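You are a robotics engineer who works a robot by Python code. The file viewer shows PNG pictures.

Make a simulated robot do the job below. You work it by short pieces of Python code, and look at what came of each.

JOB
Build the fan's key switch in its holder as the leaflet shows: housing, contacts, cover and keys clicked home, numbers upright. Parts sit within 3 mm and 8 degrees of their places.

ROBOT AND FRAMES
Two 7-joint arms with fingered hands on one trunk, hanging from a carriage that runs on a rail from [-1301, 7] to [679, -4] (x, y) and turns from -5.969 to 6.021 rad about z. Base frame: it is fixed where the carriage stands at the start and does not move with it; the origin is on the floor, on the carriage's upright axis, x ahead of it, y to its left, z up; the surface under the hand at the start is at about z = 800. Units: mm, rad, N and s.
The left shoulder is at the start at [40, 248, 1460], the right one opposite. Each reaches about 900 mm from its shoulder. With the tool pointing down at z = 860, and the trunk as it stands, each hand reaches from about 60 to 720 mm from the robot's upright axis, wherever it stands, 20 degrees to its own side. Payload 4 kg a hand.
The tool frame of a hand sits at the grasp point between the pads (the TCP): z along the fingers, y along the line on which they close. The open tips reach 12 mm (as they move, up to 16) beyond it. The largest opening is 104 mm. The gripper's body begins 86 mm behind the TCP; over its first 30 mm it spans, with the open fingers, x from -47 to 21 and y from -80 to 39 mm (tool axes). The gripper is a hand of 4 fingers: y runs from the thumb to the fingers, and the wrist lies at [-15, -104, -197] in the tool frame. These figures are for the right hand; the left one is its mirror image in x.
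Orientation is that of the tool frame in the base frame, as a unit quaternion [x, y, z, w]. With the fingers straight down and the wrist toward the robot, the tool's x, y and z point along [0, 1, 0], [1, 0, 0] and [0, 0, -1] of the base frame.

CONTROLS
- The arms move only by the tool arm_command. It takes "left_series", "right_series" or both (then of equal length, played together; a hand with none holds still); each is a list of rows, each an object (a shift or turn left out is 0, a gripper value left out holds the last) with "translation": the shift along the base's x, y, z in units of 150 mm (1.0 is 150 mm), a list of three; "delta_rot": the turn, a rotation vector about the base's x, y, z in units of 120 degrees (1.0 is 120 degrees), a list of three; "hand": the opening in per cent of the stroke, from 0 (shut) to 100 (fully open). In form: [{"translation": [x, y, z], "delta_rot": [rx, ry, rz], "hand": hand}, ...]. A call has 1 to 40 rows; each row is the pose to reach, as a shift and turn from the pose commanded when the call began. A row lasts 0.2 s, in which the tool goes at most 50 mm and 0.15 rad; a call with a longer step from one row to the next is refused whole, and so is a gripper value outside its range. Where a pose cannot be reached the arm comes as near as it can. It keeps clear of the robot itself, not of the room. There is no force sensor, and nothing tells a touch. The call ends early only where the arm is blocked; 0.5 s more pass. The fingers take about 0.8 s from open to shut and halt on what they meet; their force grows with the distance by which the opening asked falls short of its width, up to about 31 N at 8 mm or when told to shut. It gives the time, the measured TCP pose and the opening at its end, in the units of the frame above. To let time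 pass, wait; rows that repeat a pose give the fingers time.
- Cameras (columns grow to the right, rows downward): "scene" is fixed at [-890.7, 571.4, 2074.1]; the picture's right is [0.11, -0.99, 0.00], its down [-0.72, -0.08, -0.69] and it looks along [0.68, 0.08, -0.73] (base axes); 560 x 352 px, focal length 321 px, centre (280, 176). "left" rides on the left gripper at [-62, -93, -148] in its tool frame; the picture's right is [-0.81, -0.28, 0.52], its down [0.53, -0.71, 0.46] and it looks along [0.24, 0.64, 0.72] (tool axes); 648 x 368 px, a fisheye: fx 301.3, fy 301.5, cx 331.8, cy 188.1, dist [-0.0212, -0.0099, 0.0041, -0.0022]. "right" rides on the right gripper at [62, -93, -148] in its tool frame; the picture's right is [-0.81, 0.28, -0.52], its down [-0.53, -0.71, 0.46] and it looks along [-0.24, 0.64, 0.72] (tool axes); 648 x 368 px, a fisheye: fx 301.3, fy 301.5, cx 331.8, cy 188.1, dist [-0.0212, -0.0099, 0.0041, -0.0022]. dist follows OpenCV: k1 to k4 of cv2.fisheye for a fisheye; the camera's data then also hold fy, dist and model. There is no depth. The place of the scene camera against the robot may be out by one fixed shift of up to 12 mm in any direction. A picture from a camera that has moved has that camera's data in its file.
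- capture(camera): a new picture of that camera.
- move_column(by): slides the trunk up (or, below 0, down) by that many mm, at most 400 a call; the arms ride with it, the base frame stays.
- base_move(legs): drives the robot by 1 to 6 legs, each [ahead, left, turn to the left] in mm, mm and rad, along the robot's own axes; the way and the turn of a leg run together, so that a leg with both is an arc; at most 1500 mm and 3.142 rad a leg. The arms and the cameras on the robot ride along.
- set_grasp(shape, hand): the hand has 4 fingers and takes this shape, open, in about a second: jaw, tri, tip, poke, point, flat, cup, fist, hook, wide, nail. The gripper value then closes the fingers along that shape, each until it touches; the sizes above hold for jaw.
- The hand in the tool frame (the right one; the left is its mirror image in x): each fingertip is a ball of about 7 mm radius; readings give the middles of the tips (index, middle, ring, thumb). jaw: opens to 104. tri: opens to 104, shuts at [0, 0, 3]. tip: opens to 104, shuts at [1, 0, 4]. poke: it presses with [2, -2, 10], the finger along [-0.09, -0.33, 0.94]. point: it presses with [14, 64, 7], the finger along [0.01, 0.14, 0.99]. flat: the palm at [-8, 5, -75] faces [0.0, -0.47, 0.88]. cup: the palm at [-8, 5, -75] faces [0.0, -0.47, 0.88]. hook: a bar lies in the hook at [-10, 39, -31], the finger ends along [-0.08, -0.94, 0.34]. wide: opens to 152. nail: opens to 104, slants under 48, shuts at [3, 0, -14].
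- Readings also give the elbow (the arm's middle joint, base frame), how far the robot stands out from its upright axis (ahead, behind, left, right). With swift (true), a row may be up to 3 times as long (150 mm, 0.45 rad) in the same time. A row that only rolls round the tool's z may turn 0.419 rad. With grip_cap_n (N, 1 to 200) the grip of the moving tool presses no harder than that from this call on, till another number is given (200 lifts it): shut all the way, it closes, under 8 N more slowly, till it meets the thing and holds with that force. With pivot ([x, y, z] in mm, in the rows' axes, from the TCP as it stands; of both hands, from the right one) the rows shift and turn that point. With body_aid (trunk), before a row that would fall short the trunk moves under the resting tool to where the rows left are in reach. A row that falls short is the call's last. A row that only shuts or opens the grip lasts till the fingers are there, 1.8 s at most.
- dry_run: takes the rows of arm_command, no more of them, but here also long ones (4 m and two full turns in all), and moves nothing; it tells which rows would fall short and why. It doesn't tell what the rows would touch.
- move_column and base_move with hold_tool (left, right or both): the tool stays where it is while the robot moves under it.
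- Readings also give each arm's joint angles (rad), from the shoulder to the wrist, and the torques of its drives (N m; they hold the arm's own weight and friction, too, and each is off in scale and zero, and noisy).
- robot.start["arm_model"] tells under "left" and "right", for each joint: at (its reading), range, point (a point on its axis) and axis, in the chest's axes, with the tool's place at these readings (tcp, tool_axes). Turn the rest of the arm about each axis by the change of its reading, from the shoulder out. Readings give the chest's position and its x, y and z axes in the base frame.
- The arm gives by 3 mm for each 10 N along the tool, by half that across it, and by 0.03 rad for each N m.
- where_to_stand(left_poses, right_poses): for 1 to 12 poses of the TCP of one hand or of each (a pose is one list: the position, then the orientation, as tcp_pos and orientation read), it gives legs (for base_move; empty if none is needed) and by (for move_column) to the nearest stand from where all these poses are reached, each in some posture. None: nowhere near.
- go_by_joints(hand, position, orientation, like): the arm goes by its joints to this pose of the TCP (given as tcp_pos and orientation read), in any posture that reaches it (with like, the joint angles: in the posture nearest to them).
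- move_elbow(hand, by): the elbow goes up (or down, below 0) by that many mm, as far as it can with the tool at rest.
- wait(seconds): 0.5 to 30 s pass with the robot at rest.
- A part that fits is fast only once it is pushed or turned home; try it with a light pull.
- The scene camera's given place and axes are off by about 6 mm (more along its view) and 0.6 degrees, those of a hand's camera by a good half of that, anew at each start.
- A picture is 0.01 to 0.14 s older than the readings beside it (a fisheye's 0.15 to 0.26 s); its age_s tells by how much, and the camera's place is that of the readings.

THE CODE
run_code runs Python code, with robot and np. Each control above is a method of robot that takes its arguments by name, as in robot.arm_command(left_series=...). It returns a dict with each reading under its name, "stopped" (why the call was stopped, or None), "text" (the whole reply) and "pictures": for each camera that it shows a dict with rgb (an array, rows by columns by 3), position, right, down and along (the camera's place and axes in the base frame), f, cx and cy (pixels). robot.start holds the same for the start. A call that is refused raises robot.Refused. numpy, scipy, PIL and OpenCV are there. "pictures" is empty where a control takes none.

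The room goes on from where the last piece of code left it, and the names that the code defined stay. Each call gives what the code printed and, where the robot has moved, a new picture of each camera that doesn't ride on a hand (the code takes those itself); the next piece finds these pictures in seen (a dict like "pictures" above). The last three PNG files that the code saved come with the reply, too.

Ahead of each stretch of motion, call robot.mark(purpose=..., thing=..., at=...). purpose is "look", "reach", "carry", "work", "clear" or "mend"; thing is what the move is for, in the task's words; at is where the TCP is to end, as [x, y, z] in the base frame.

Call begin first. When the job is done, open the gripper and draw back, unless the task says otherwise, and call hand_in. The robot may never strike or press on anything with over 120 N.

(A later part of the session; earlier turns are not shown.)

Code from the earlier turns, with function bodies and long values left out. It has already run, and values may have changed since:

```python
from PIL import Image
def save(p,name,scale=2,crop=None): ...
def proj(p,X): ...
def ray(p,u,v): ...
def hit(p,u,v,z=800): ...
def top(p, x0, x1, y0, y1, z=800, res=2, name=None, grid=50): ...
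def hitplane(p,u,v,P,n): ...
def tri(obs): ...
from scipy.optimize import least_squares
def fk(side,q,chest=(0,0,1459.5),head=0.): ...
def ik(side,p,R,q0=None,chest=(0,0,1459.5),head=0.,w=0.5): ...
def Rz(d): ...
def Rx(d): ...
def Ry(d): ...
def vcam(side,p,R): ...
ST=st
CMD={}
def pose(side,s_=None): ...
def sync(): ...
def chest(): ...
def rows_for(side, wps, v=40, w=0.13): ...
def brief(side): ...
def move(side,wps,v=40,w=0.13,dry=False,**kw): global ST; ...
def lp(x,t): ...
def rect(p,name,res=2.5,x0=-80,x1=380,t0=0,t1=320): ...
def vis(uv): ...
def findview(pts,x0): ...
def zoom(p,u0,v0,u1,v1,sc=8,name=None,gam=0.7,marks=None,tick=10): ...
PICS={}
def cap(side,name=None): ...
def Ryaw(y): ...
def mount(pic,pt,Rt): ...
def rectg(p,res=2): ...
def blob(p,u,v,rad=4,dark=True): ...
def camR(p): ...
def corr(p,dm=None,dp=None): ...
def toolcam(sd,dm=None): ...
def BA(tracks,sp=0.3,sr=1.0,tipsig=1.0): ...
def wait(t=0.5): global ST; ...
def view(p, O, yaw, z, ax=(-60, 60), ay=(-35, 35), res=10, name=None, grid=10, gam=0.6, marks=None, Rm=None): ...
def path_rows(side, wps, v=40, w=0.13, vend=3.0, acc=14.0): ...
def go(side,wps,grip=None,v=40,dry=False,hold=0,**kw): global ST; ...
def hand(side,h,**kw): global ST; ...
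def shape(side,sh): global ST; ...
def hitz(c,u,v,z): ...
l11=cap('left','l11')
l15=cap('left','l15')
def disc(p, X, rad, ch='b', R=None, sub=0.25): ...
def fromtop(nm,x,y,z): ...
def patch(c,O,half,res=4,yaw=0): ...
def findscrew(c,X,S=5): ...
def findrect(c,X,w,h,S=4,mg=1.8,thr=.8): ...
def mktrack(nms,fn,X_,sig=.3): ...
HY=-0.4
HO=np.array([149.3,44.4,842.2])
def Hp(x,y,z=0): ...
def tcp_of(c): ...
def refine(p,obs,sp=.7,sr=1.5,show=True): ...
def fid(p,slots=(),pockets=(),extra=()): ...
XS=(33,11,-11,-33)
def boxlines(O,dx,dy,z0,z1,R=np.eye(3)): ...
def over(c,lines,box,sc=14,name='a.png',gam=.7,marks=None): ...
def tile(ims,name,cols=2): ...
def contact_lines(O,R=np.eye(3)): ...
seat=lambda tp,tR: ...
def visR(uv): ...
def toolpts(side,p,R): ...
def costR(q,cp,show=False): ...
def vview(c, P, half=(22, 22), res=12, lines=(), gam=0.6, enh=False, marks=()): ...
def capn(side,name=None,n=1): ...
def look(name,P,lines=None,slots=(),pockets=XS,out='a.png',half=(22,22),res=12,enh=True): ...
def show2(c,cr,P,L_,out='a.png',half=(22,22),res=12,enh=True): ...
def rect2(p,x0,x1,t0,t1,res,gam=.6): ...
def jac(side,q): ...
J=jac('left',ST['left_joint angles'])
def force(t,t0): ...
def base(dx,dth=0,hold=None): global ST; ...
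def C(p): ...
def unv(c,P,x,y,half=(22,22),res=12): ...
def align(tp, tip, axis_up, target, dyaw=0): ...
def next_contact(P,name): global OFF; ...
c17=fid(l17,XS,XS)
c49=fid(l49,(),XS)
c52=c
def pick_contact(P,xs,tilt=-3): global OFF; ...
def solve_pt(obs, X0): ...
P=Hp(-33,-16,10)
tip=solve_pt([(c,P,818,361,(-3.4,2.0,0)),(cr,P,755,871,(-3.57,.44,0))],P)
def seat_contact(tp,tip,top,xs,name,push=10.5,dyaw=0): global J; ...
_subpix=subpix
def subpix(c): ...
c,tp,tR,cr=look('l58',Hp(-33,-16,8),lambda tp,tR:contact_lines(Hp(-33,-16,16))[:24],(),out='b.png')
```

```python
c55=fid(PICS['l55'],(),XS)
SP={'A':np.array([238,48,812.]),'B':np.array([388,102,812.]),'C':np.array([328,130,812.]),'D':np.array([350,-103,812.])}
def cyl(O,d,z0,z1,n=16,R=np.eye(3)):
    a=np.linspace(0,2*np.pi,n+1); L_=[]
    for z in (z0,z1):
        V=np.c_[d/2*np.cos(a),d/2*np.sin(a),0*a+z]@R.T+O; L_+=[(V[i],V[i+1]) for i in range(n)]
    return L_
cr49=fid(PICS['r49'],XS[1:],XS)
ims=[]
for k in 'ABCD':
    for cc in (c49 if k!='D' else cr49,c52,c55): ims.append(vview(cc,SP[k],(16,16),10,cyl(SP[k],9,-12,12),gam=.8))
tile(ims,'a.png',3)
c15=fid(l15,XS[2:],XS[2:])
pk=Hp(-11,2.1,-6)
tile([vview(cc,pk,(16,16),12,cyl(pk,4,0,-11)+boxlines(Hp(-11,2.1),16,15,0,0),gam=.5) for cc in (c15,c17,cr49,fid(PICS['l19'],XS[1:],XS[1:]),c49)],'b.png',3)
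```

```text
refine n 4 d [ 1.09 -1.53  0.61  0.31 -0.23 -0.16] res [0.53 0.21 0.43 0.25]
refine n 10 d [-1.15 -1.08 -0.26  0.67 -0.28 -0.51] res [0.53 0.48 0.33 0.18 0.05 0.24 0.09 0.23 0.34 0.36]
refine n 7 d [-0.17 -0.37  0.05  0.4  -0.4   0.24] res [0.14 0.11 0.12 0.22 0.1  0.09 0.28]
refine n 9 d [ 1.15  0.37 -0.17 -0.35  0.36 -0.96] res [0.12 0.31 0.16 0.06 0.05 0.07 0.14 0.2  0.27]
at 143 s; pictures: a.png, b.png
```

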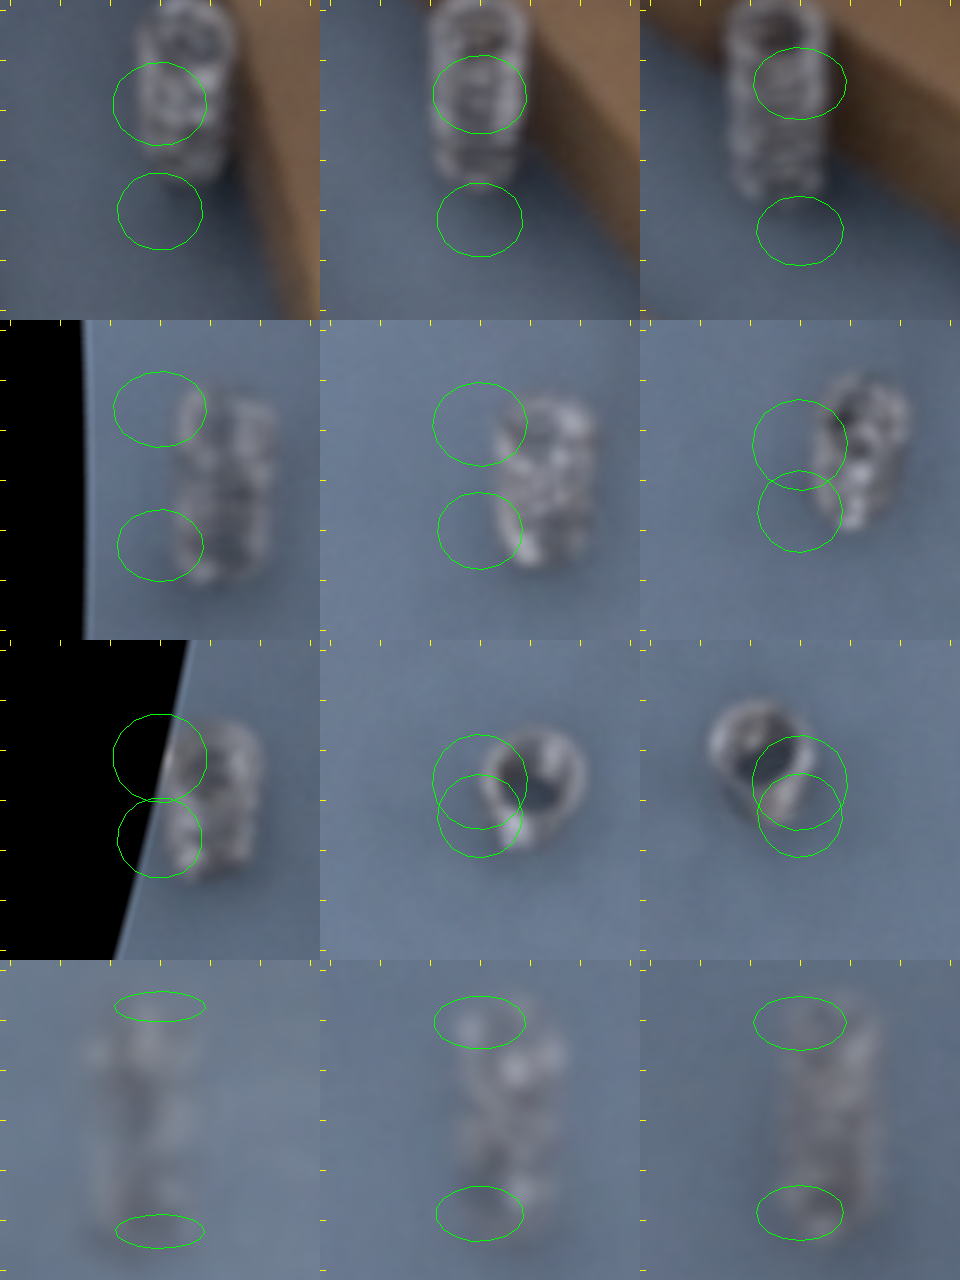

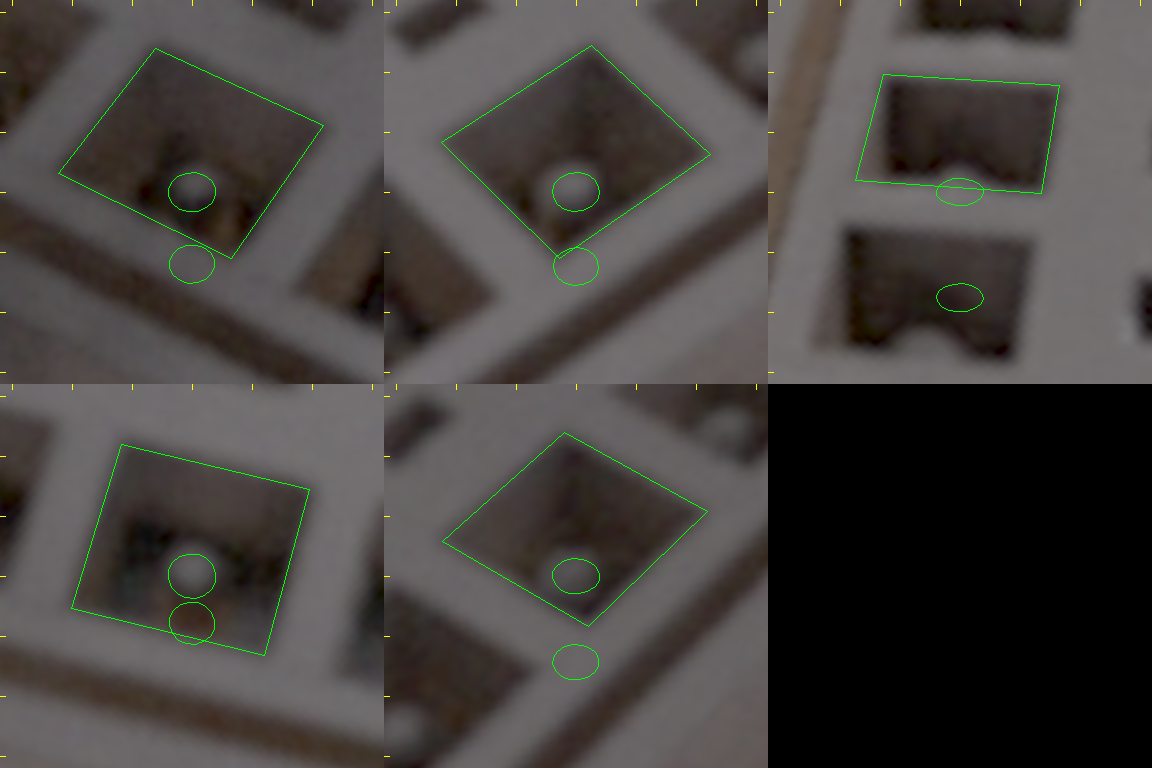

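```python
px={'A':[((186,40),(186,150)),((478,35),(478,152)),((777,22),(777,165))],'B':[((228,420),(222,548)),((546,435),(543,532)),((863,418),(858,490))],
'C':[((215,762),(210,842)),((535,776),(530,808)),((760,748),(765,782))],'D':[((142,1015),(135,1230)),((512,1022),(508,1212)),((835,1015),(832,1215))]}
SPP={}
for k in 'ABCD':
    cs=(c49 if k!='D' else cr49,c52,c55)
    f=lambda x:np.concatenate([np.r_[proj(cc,np.r_[x[:2],x[2]])-unv(cc,SP[k],*a,(16,16),10),proj(cc,np.r_[x[:2],800.5])-unv(cc,SP[k],*b,(16,16),10)] for cc,(a,b) in zip(cs,px[k])])
    o=least_squares(f,np.r_[SP[k][:2],824]); SPP[k]=o.x; print(k,o.x,np.abs(o.fun).max())
for yaw in (-120,-150,-165):
    for P_ in ([116,46,855],[182,46,855],[228,45,825],[388,109,825],[328,135,825],[346,-106,825]):
        q,e,P=ik('left',np.array(P_),Ryaw(yaw),ST['left_joint angles'],**chest()); print(yaw,P_,q,round(e,1),P[3])
```

```text
A [233.63  41.43 823.39] 0.8124563094668957
B [385.12  96.16 823.16] 0.911244679800177
C [326.54 125.01 823.45] 0.6331385278196535
D [ 346.81 -101.38  825.48] 1.3783404978047429
-120 [116, 46, 855] [-0.05  0.87 -0.73  1.71  1.36 -0.83 -1.37] 0.0 [  40.66  397.82 1232.4 ]
-120 [182, 46, 855] [ 0.05  0.8  -0.66  1.54  1.44 -0.96 -1.5 ] 0.0 [  55.18  372.63 1220.33]
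-120 [228, 45, 825] [ 0.16  0.67 -0.63  1.27  1.46 -1.04 -1.66] 0.0 [  66.19  330.68 1200.79]
-120 [388, 109, 825] [ 0.73  0.42 -0.46  0.18  1.37 -1.27 -2.28] 8.6 [ 169.17  194.96 1252.03]
-120 [328, 135, 825] [ 0.35  0.62 -0.48  0.81  1.5  -1.27 -2.02] 0.0 [ 106.96  297.17 1212.84]
-120 [346, -106, 825] [ 0.8   0.11 -0.56  0.18  1.31 -1.07 -2.  ] 11.9 [ 147.17   94.11 1252.7 ]
-150 [116, 46, 855] [ 0.12  0.78 -0.82  1.6   1.37 -1.19 -1.77] 0.0 [  64.84  359.44 1216.87]
-150 [182, 46, 855] [ 0.23  0.71 -0.76  1.4   1.41 -1.3  -1.89] 0.0 [  83.33  331.09 1211.71]
-150 [228, 45, 825] [ 0.34  0.59 -0.74  1.1   1.39 -1.35 -2.06] 0.0 [  96.67  284.56 1200.68]
-150 [388, 109, 825] [ 0.79  0.39 -0.73  0.18  1.36 -1.39 -2.59] 27.1 [ 173.51  175.25 1258.75]
-150 [328, 135, 825] [ 0.59  0.5  -0.6   0.49  1.31 -1.49 -2.48] 0.0 [ 145.07  231.7  1228.1 ]
-150 [346, -106, 825] [ 0.85  0.09 -0.82  0.18  1.36 -1.23 -2.32] 37.9 [ 148.01   80.26 1261.29]
-165 [116, 46, 855] [ 0.21  0.74 -0.89  1.55  1.34 -1.34 -1.93] 0.0 [  77.74  338.7  1212.22]
-165 [182, 46, 855] [ 0.32  0.67 -0.84  1.35  1.36 -1.43 -2.06] 0.0 [  96.4   310.09 1210.45]
-165 [228, 45, 825] [ 0.42  0.54 -0.81  1.03  1.33 -1.46 -2.24] 0.0 [ 108.81  261.93 1202.86]
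-165 [388, 109, 825] [ 0.82  0.36 -0.85  0.18  1.32 -1.43 -2.76] 32.2 [ 173.74  163.85 1260.69]
-165 [328, 135, 825] [ 0.69  0.41 -0.66  0.31  1.18 -1.54 -2.73] 0.0 [ 158.41  193.23 1239.61]
-165 [346, -106, 825] [ 0.88  0.08 -0.95  0.18  1.36 -1.29 -2.48] 47.7 [ 146.31   71.48 1264.78]
at 143 s; pictures: none, as the robot has not moved
```

```python
robot.mark(purpose='clear',thing='contact',at=[118,27,882])
hand('left',17,grip_cap_n=5)
OFF=np.array([-1.5,-.6,-.3])
robot.mark(purpose='reach',thing='spring',at=[235,41,824])
p=CMD['left'][0]
go('left',[(p+[0,0,22],None),(C([225,41,882]),Ryaw(-90),24),(C([235.5,41,848]),None,24,15)],hold=3)
pic=cap('left','l59'); c=fid(pic,(),XS); tp,tR=tcp_of(c); OFF=tp-CMD['left'][0]; print(tp,OFF)
def spring_lines(O): return cyl(np.r_[O[:2],0],9.2,800,823.5)
HL=boxlines(Hp(0,0,0),160,96,-20.2,-20.2,Rz(HY))
P=np.r_[SPP['A'][:2],815]
tile([vview(cc,P,(18,18),10,spring_lines(SPP['A'])+HL,gam=.7) for cc in (c,c17,c49,c52,c55,fid(l11))],'a.png',3); save(pic,'l.png')
```

```text
left t 144.3 pos [117.7  26.9 862.4] err [-1.43 -0.31 -0.52] roterr [-0.11 -0.13 -0.01] open 17.9 stopped None q [-0.267, 0.885, -0.658, 1.845, 0.932, -0.374, -0.581] chestz 1458.8
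[[0.0, 16.3, 3.5], [9.2, -4.3, -46.5], [25.5, -7.1, -55.4], [0.1, -16.3, 3.3]]
left t 146.6 pos [236.  41. 850.] err [-1.  -0.6  1.7] roterr [ 0.11 -0.11  0.11] open 23.0 stopped None q [0.087, 0.855, -0.742, 1.518, 1.391, -0.609, -1.019] chestz 1458.8
refine n 8 d [ 1.92 -1.34 -0.03  0.87  0.64 -0.93] res [0.6  0.13 0.23 0.11 0.35 0.23 0.2  0.34]
[236.16  41.09 848.77] [-0.84 -0.51  0.47]
refine n 3 d [ 0.    0.62  0.16 -0.62 -0.04 -0.13] res [0.05 0.06 0.03]
at 147 s; pictures: scene, a.png, l.png
```

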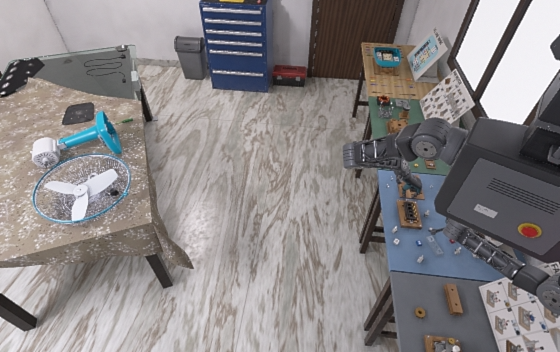

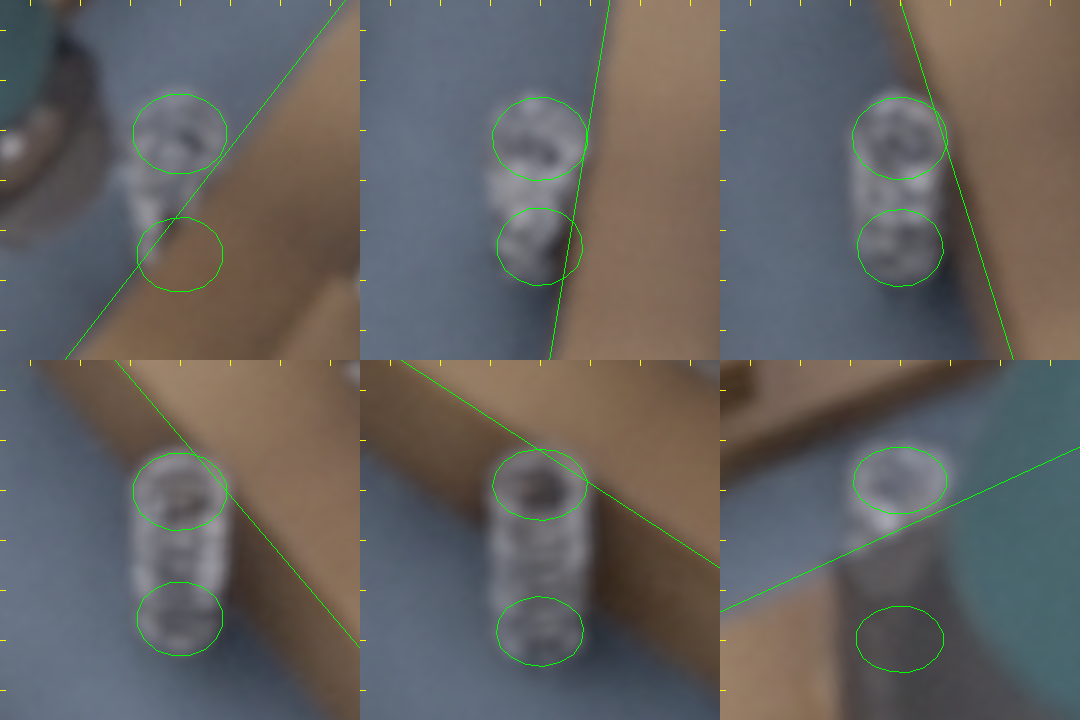

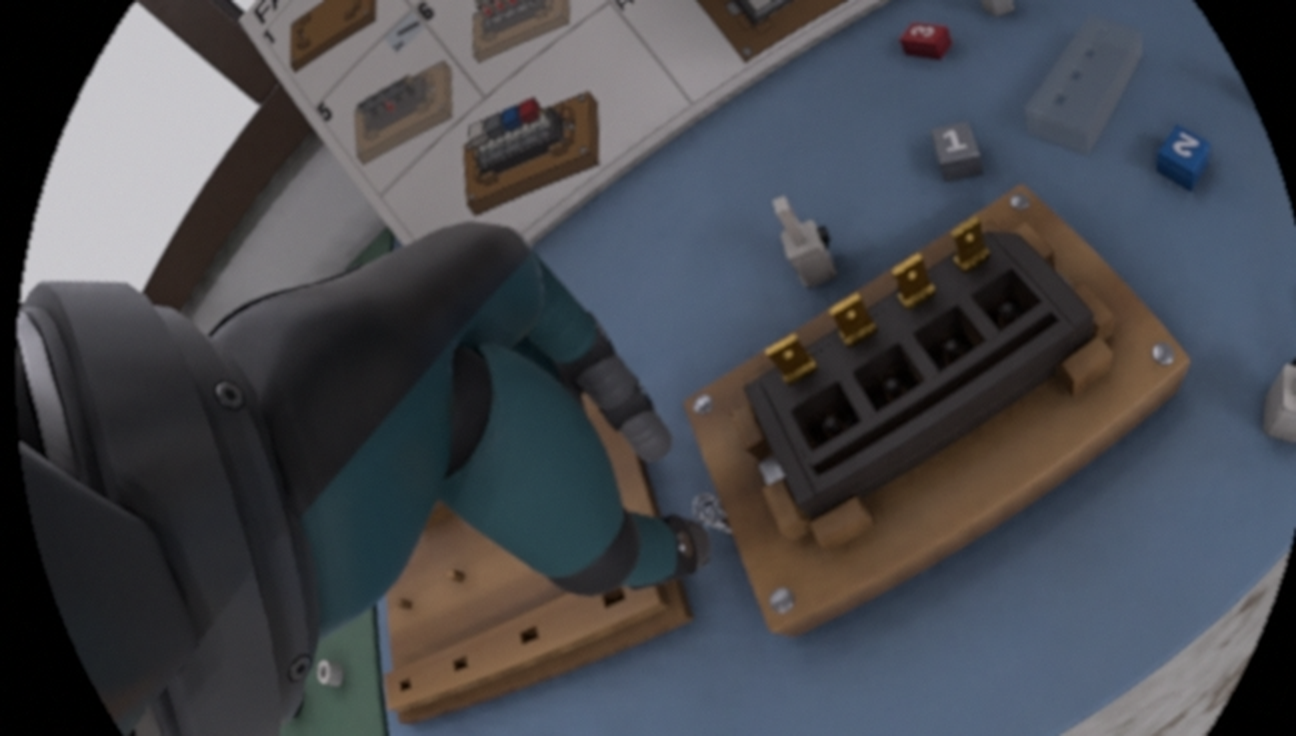

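```python
go('left',[(C([236.6,40.6,835]),None,24,8),(C([236.6,40.6,824.5]),None,24,4)],hold=1,grip=0,grip_cap_n=3); print(ST['left_fingertips'])
wait()
pic=cap('left','l60'); c=fid(pic,(),XS); tp,tR=tcp_of(c); print(tp,tp-CMD['left'][0])
tile([vview(c,P,(22,22),12,spring_lines(SPP['A'])+HL,gam=.7),vview(c,P,(22,22),12,gam=.7)],'a.png')
```

```text
left t 148.8 pos [236.2  41.4 824. ] err [-1.24  0.29 -0.03] roterr [ 0.   -0.11  0.11] open 0.0 stopped None q [0.096, 0.798, -0.747, 1.424, 1.428, -0.597, -1.11] chestz 1458.8
[[-0.8, 10.8, 5.6], [9.2, -4.3, -46.5], [25.5, -7.1, -55.4], [0.0, -11.1, 4.3]]
refine n 8 d [ 1.22 -0.76  1.08  0.84 -0.38 -0.53] res [0.81 0.16 0.23 0.18 0.62 0.26 0.31 0.34]
[236.92  41.46 824.47] [-0.53  0.34  0.44]
at 149 s; pictures: scene, a.png
```

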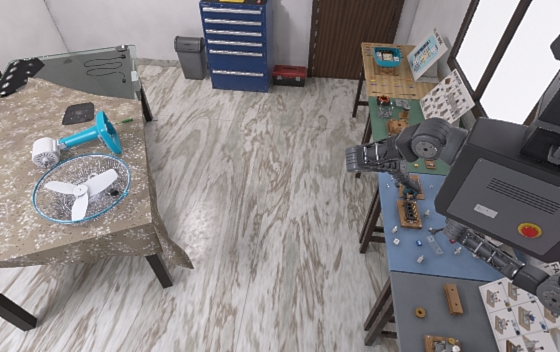

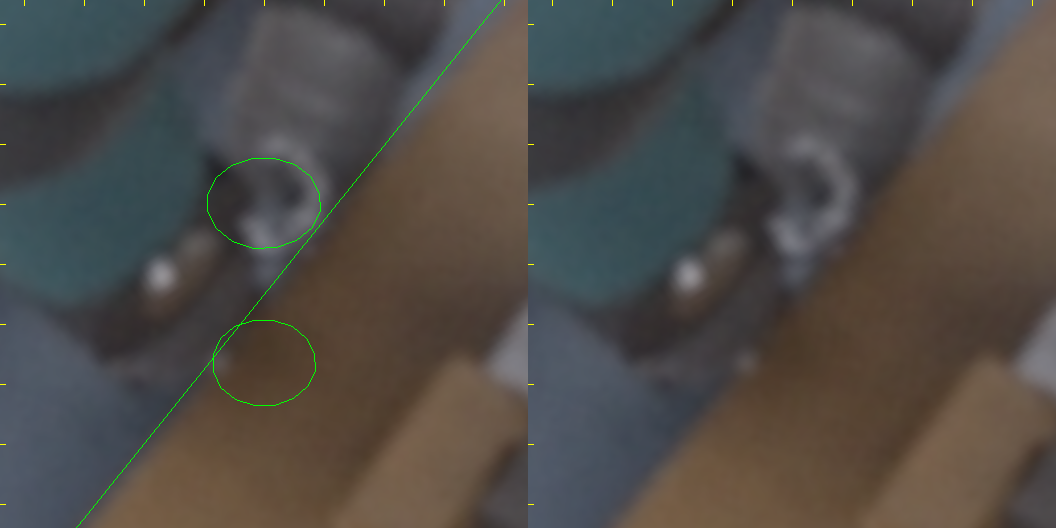

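```python
YS=-157
def carry_spring(xs,inhand,name):
    T=Hp(xs,2.1); d=Ryaw(YS)@np.r_[inhand,0]; G=T-d
    robot.mark(purpose='carry',thing='spring',at=[G[0],G[1],856])
    p=CMD['left'][0]
    go('left',[(p+[1,0,8],None,0,5),(p+[1,0,30],None,0,20),([p[0]*.75+G[0]*.25,p[1]*.75+G[1]*.25,885],None),(C([G[0]+5,G[1],885]),Ryaw(YS)),(C([G[0],G[1],871]),None,0,8)],hold=3); print(ST['left_fingertips'])
    return look(name,Hp(xs,2.1,10),lambda tp,tR:cyl(tp+d,9,-.5,-24.5)+cyl(Hp(xs,2.1),4.5,-5.3,-5.3)+boxlines(Hp(xs,2.1),16,15,0,0),(),[x for x in XS if x<xs],out='b.png')
c,tp,tR,cr=carry_spring(33,[-3.3,0],'l61')
```

```text
left t 153.6 pos [182.9  43.5 871.6] err [-1.55 -0.25  1.07] roterr [ 0.29 -0.19  0.16] open 0.0 stopped None q [0.353, 0.77, -0.93, 1.435, 1.484, -1.307, -1.916] chestz 1458.8
[[-1.1, 9.1, 5.4], [9.1, -3.2, -52.9], [24.9, -5.9, -60.7], [0.1, -9.3, 3.6]]
refine n 7 d [ 0.73  0.04  0.3  -0.23  0.99  1.26] res [0.29 0.19 0.27 0.33 0.33 0.33 0.32]
tcp [183.23  43.89 870.98] [ 0.13 -0.14  0.02] cmd [184.45  43.75 870.53]
refine n 6 d [-0.01 -1.36 -0.18  0.96  0.44  0.17] res [0.46 0.49 0.19 0.26 0.48 0.37]
at 154 s; pictures: scene, b.png
```

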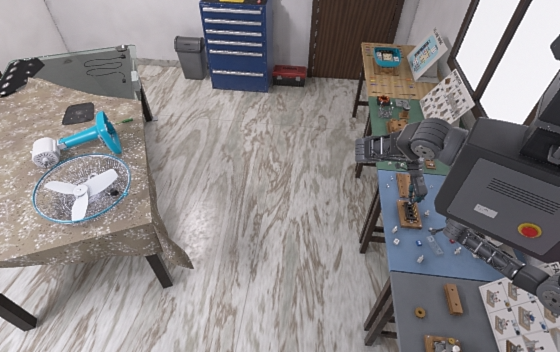

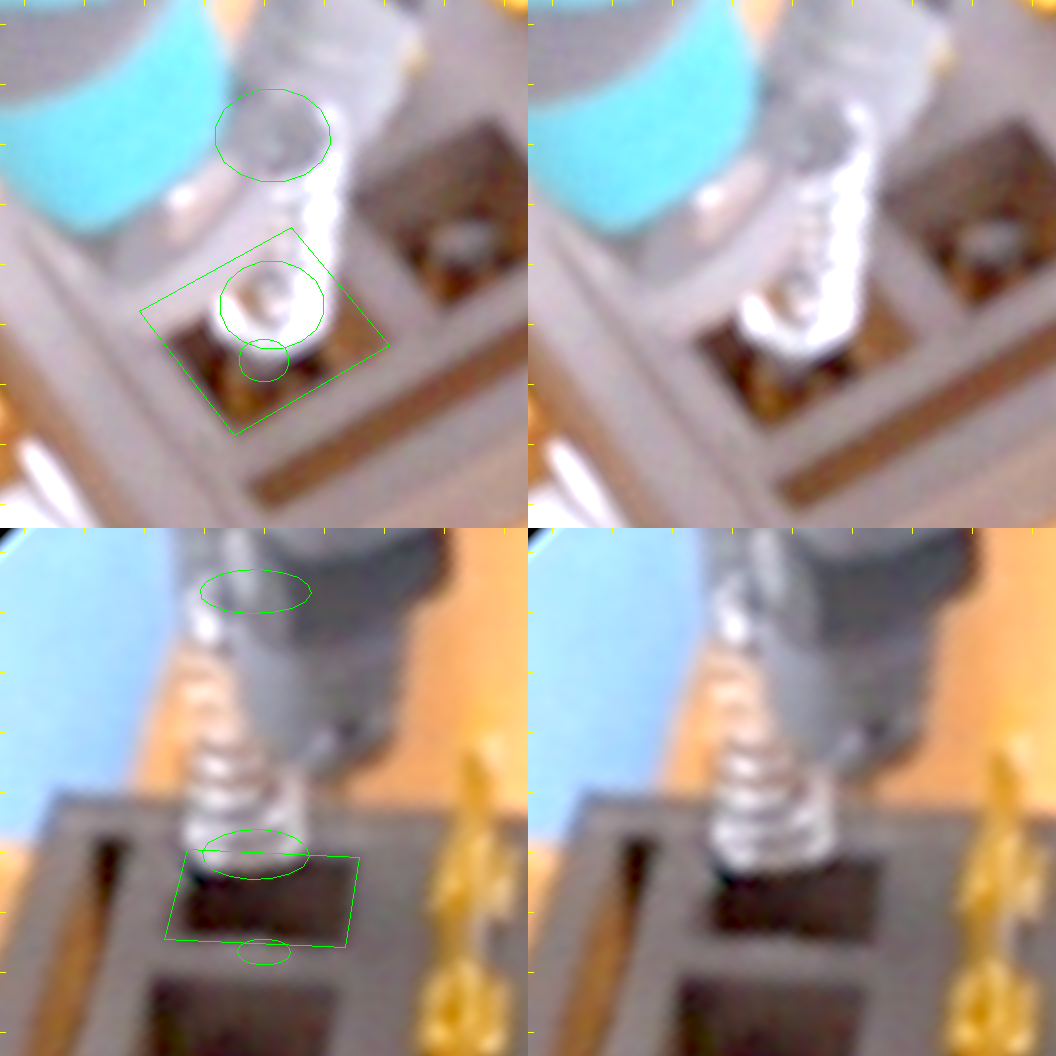

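```python
P=Hp(33,2.1,10)
def lower_spring(tp,bot,up,xs,name):
    p,R=align(tp,bot,up,Hp(xs,2.1,0)); print(p)
    dz=max(tp[2]-bot[2]+HO[2]-856,6); dz=min(dz,11)
    go('left',[(p+[0,0,3],R,0,5),(p,None,0,5),(p+[0,0,-dz],None,0,3)],hold=3); print(ST['left_fingertips'],dz)
    return look(name,Hp(xs,2.1,5),lambda tp,tR:cyl(Hp(xs,2.1),9,0,0)+cyl(Hp(xs,2.1),9,24-dz,24-dz),(),[x for x in XS if x<xs],out='b.png')
bot=solve_pt([(c,P,797,305,(0,0,0)),(cr,P,772,848,(0,0,0))],P)
c,tp,tR,cr=lower_spring(tp,bot,[-1.6,0,24],33,'l62')
```

```text
pt [182.34  47.44 847.07] res [ 0.41 -0.11  0.54  0.24]
[186.01  42.58 865.54]
left t 156.1 pos [184.3  42.5 856.7] err [-1.71 -0.08  1.27] roterr [ 0.15 -0.06  0.09] open 0.0 stopped None q [0.38, 0.703, -0.932, 1.295, 1.525, -1.358, -1.988] chestz 1458.8
[[-1.1, 9.1, 5.4], [9.1, -3.2, -52.9], [24.9, -5.9, -60.7], [0.1, -9.3, 3.6]] 10.110618573702368
refine n 6 d [ 0.85 -0.16  0.52  0.53  1.49  0.35] res [0.34 0.1  0.17 0.49 0.26 0.21]
tcp [184.77  42.14 855.72] [ 0.27 -0.1   0.02] cmd [186.01  42.58 855.43]
refine n 6 d [-0.02 -1.46 -0.15  0.83  0.27  0.13] res [0.45 0.48 0.25 0.4  0.42 0.38]
at 156 s; pictures: scene, b.png
```

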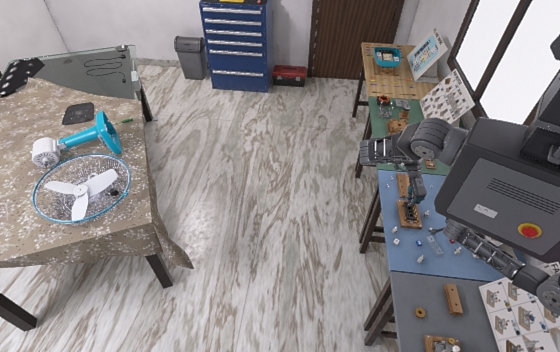

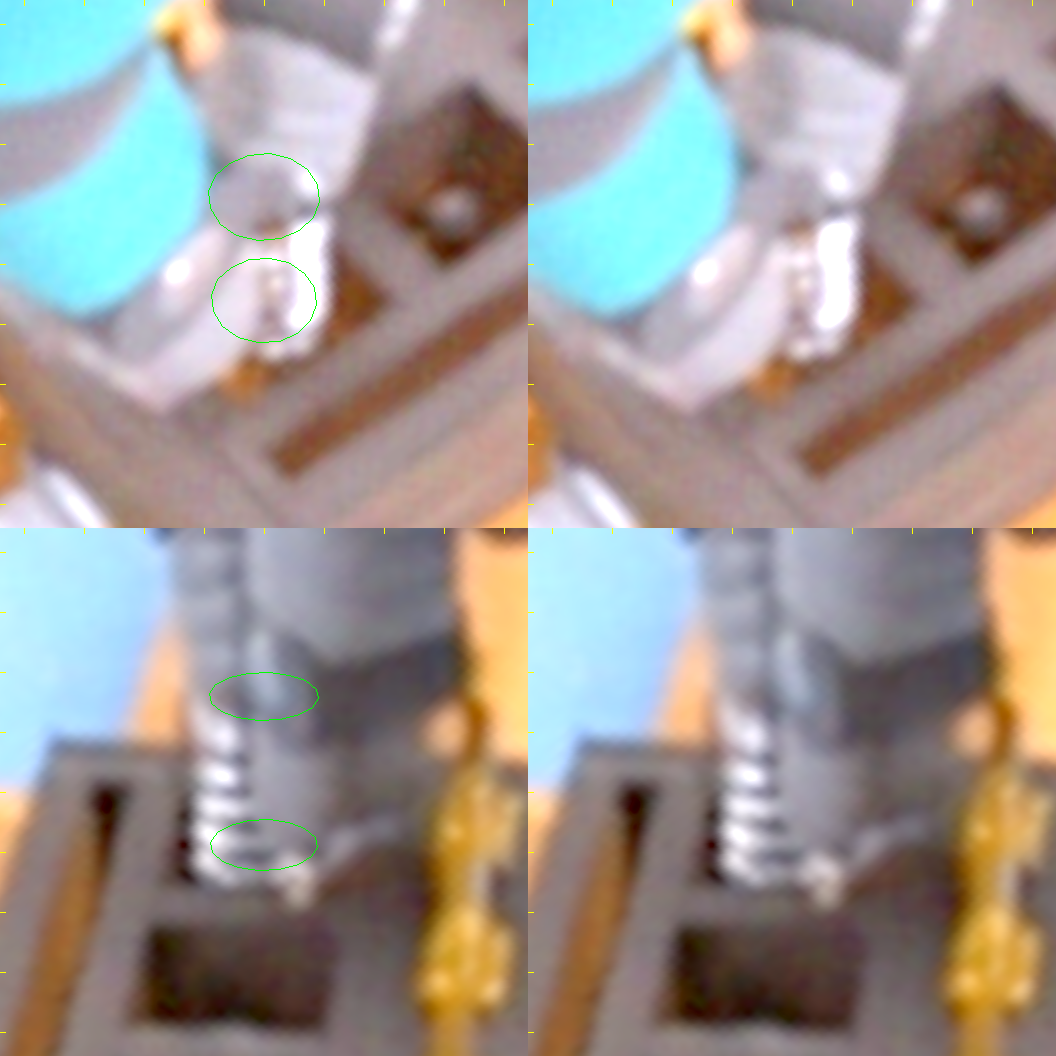

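```python
def release_spring(xs,name):
    robot.mark(purpose='clear',thing='spring',at=(CMD['left'][0]+[0,0,22]).tolist())
    hand('left',13)
    go('left',[(CMD['left'][0]+[0,0,22],None,None,10)],hold=2)
    return look(name,Hp(xs,2.1,3),lambda tp,tR:cyl(Hp(xs,2.1),9,0,0)+cyl(Hp(xs,2.1),9,7,7),(),[x for x in XS if x<xs],out='b.png',enh=False)
c,tp,tR,cr=release_spring(33,'l63')
```

```text
left t 157.4 pos [184.3  42.6 856.8] err [-1.71  0.02  1.37] roterr [ 0.15 -0.06  0.09] open 14.6 stopped None q [0.38, 0.703, -0.932, 1.295, 1.525, -1.358, -1.988] chestz 1458.8
[[-1.8, 14.6, 3.9], [8.3, -4.1, -48.5], [24.4, -7.4, -56.2], [-1.2, -14.5, 3.1]]
left t 158.6 pos [183.8  41.7 877.4] err [-2.21 -0.88 -0.03] roterr [ 0.15 -0.06  0.09] open 14.5 stopped None q [0.377, 0.744, -0.918, 1.375, 1.534, -1.375, -1.939] chestz 1458.8
refine n 6 d [ 0.31 -0.04  0.25 -0.21  0.46  1.28] res [0.28 0.29 0.06 0.25 0.2  0.16]
tcp [184.69  41.82 876.83] [ 0.24 -0.03  0.02] cmd [186.01  42.58 877.43]
refine n 6 d [ 0.01 -1.5  -0.18  0.95  0.32  0.14] res [0.41 0.47 0.24 0.3  0.43 0.39]
at 159 s; pictures: scene, b.png
```

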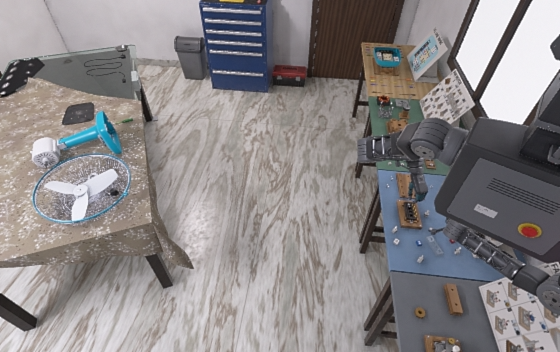

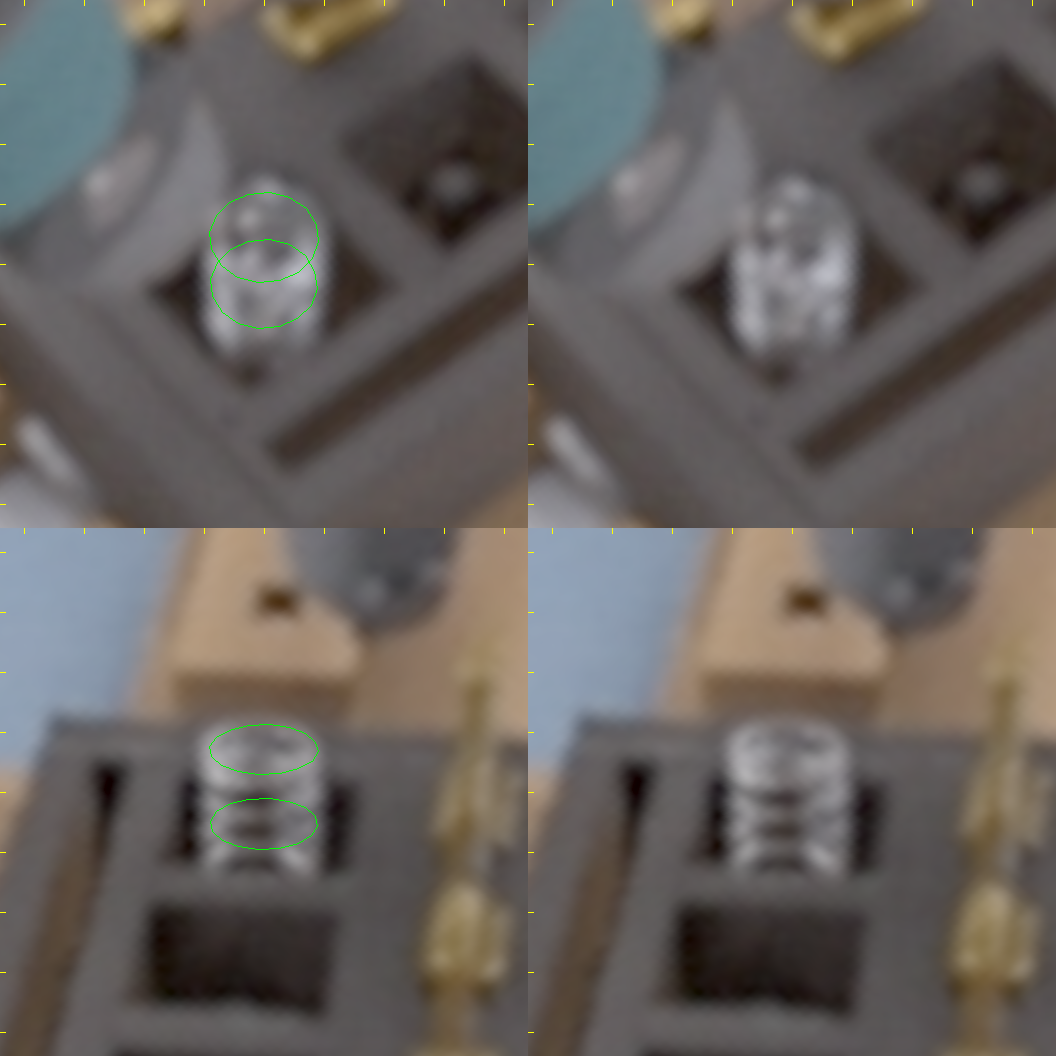

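```python
def to_spring(k,yaw,name):
    global OFF
    S_=SPP[k]; OFF=np.array([-2,-1,0.]); robot.mark(purpose='reach',thing='spring',at=[S_[0],S_[1],824])
    p=CMD['left'][0]
    go('left',[([p[0]+25,p[1]+(S_[1]-p[1])*.1,885],None,24),(C([S_[0]-8,S_[1],868]),Ryaw(yaw)),(C([S_[0],S_[1],846]),None,24,15)],hold=3)
    pic=cap('left',name); c=fid(pic,(),()); tp,tR=tcp_of(c); OFF=tp-CMD['left'][0]; print(tp,OFF)
    P=np.r_[S_[:2],815]
    tile([vview(c,P,lines=spring_lines(S_),gam=.8),vview(c,P,gam=.8)],'a.png'); return c,P
for k,yaw in (('C',-115),('B',-95),('D',-85)): print(ik('left',np.r_[SPP[k][:2],824],Ryaw(yaw),ST['left_joint angles'],**chest())[:2])
c,P=to_spring('C',-115,'l64')
```

```text
(array([ 0.37,  0.71, -0.69,  0.86,  1.71, -1.12, -1.94]), np.float64(0.0013982240920246856))
(array([ 0.48,  0.61, -0.66,  0.68,  1.72, -0.98, -1.75]), np.float64(0.00240691310854134))
(array([ 0.54,  0.37, -0.78,  0.8 ,  1.38, -0.7 , -1.16]), np.float64(0.00248672240402148))
left t 161.3 pos [324.  123.1 846.5] err [-4.54 -2.91  0.5 ] roterr [-0.14 -0.09 -0.18] open 25.0 stopped None q [0.346, 0.771, -0.696, 0.99, 1.721, -1.117, -1.866] chestz 1458.7
refine n 1 d [ 0.62 -0.26 -0.18  0.32  0.66  0.08] res [0.06]
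[325.2  123.72 846.59] [-3.34 -2.29  0.59]
at 161 s; pictures: scene, a.png
```

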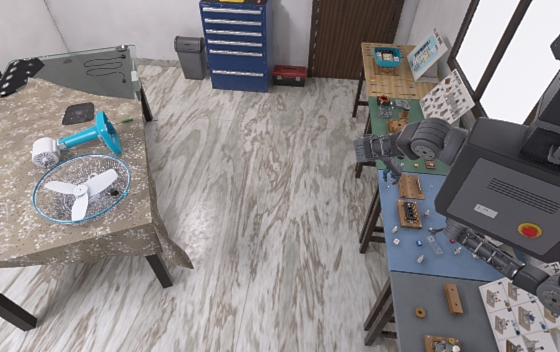

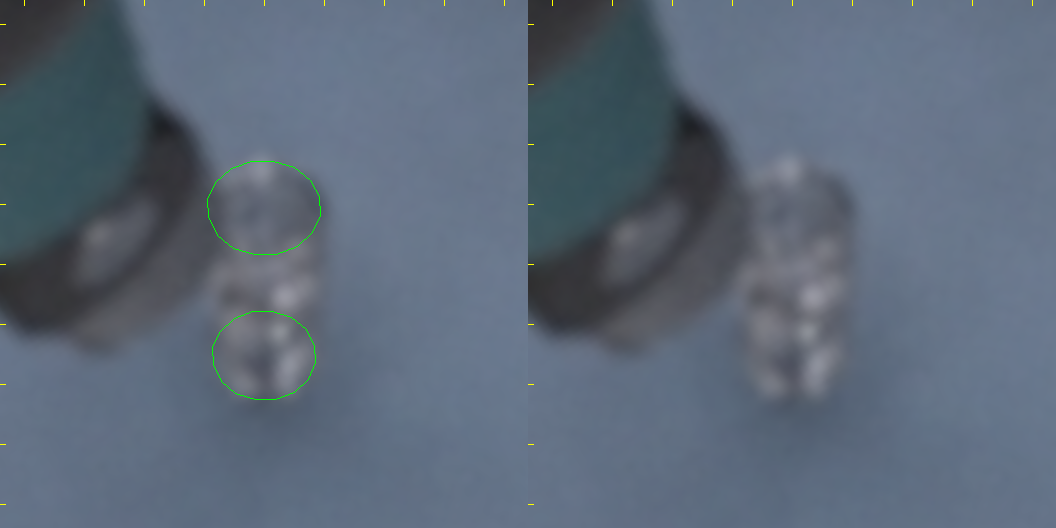

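```python
def pick_spring(c,P,px):
    global OFF
    S_=hit(c,*unv(c,P,*px),812); R=CMD['left'][1]; G=S_+R@[.6,0,0]; print(S_)
    go('left',[(C([G[0],G[1],838]),None,20,8),(C([G[0],G[1],825]),None,20,6)],hold=1,grip=0,grip_cap_n=3); print(ST['left_fingertips'])
    OFF=np.array([-1.3,-.5,0])
pick_spring(c,P,(794,282))
c,tp,tR,cr=carry_spring(11,[-.6,0],'l65')
```

```text
[326.4  124.88 812.  ]
left t 163.6 pos [328.4 126.7 825.2] err [-1.88 -0.22  0.79] roterr [-0.14 -0.09 -0.18] open 2.6 stopped None q [0.38, 0.703, -0.696, 0.85, 1.716, -1.126, -1.95] chestz 1458.7
[[-0.7, 8.1, 4.5], [8.3, -3.3, -50.7], [25.1, -6.8, -59.0], [-0.5, -11.3, 2.9]]
left t 167.1 pos [159.8  45.3 872.3] err [-2.05 -1.07  1.3 ] roterr [-0.29  0.19  0.16] open 2.9 stopped None q [0.307, 0.796, -0.929, 1.504, 1.477, -1.279, -1.888] chestz 1458.8
[[-0.7, 8.1, 4.5], [8.1, -3.4, -53.1], [24.6, -6.6, -60.7], [-0.5, -11.3, 2.9]]
refine n 6 d [ 1.54 -0.53  0.44  0.04  1.03  0.65] res [0.26 0.25 0.04 0.13 0.22 0.31]
tcp [160.81  46.39 872.27] [-0.2   0.22 -0.09] cmd [161.85  46.37 871.  ]
refine n 5 d [ 0.1  -1.32 -0.27  1.08  0.61  0.4 ] res [0.34 0.43 0.16 0.59 0.39]
at 167 s; pictures: scene, b.png
```

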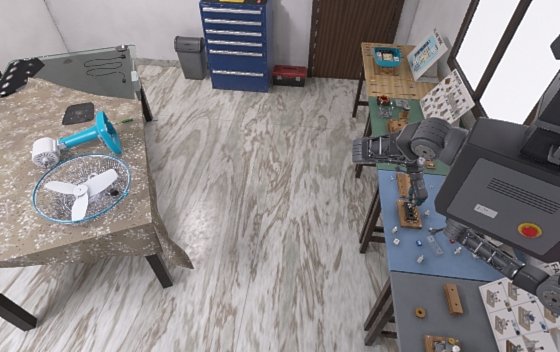

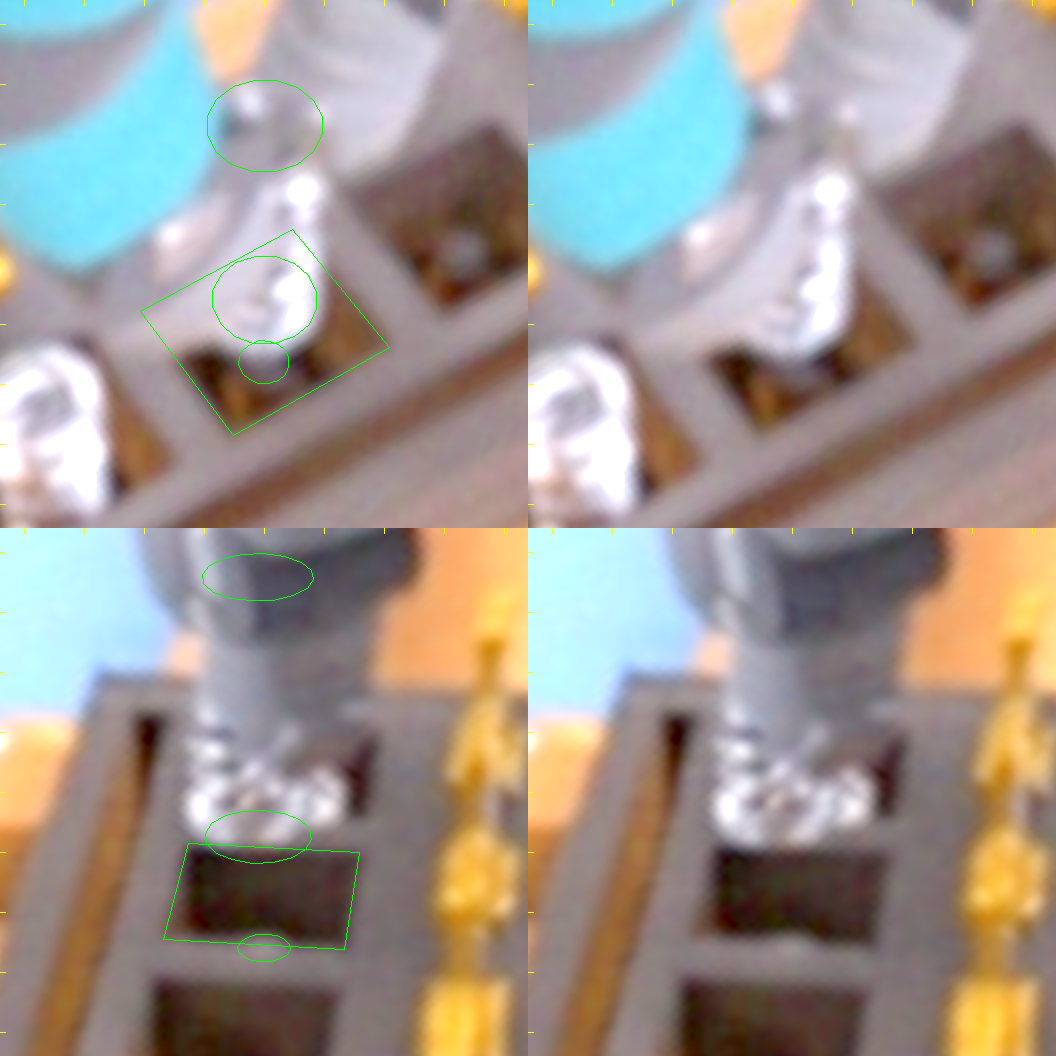

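```python
P=Hp(11,2.1,10)
bot=solve_pt([(c,P,789,304,(0,0,0)),(cr,P,775,822,(0,0,0))],P)
show2(c,cr,P,cyl(bot,9.5,0,24),'a.png',enh=False)
```

```text
pt [161.42  47.81 848.7 ] res [ 0.16 -0.05  0.2   0.08]
at 167 s; pictures: a.png
```

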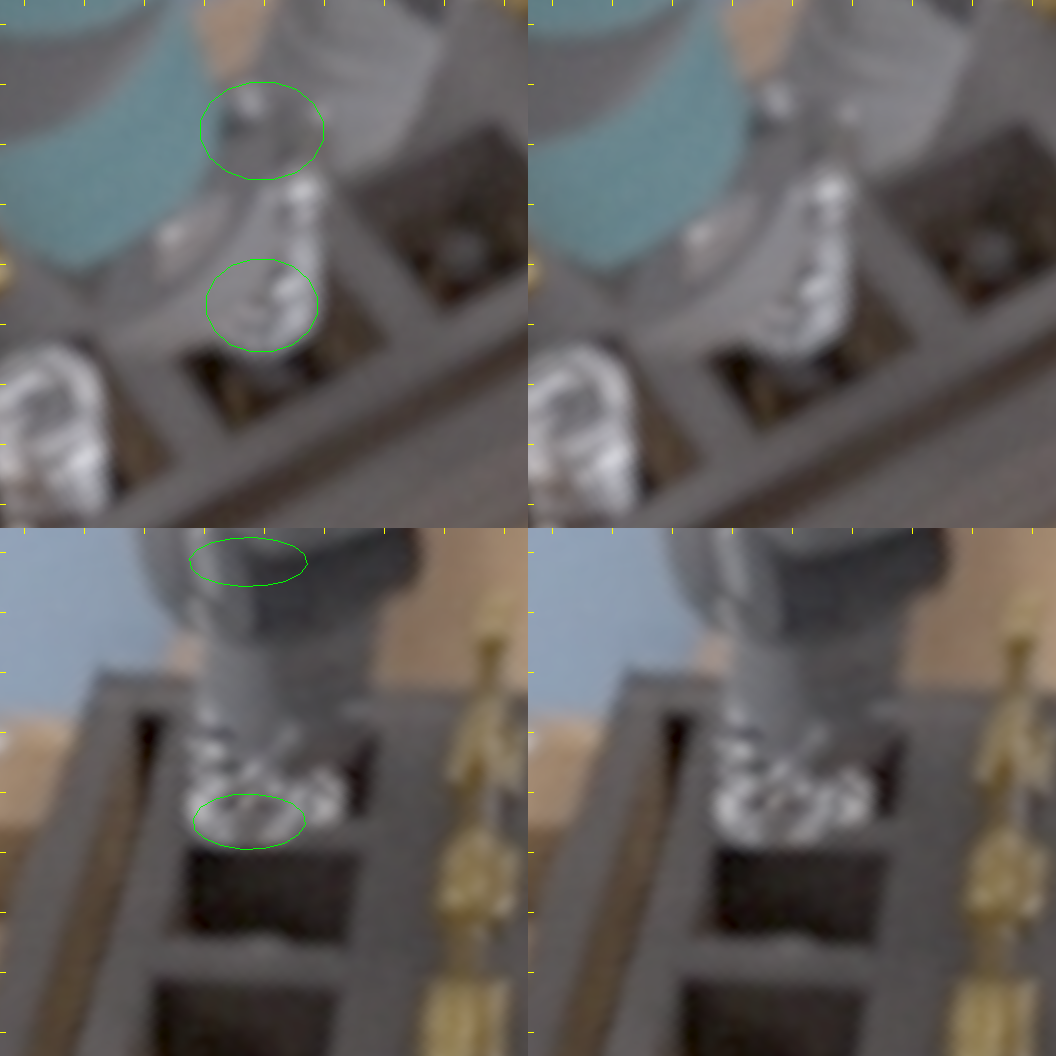

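```python
c,tp,tR,cr=lower_spring(tp,bot,[-.3,0,24],11,'l66')
Image.open('b.png').save('a.png')
```

```text
[161.03  44.99 864.51]
left t 168.8 pos [159.4  44.2 855. ] err [-1.63 -0.79  0.26] roterr [ 0.13 -0.11  0.  ] open 1.3 stopped None q [0.311, 0.757, -0.939, 1.438, 1.468, -1.272, -1.918] chestz 1458.8
[[-0.7, 8.1, 4.5], [8.1, -3.4, -53.1], [24.6, -6.6, -60.7], [-0.9, -11.6, 3.2]] 9.771112363743327
refine n 5 d [ 1.72 -0.17  0.16 -0.5   1.35  0.16] res [0.21 0.24 0.1  0.29 0.3 ]
tcp [159.95  44.66 855.32] [ 0.03 -0.15 -0.07] cmd [161.03  44.99 854.74]
refine n 5 d [ 0.1  -1.23 -0.29  1.1   0.57  0.4 ] res [0.35 0.42 0.18 0.68 0.38]
at 169 s; pictures: scene, b.png, a.png
```

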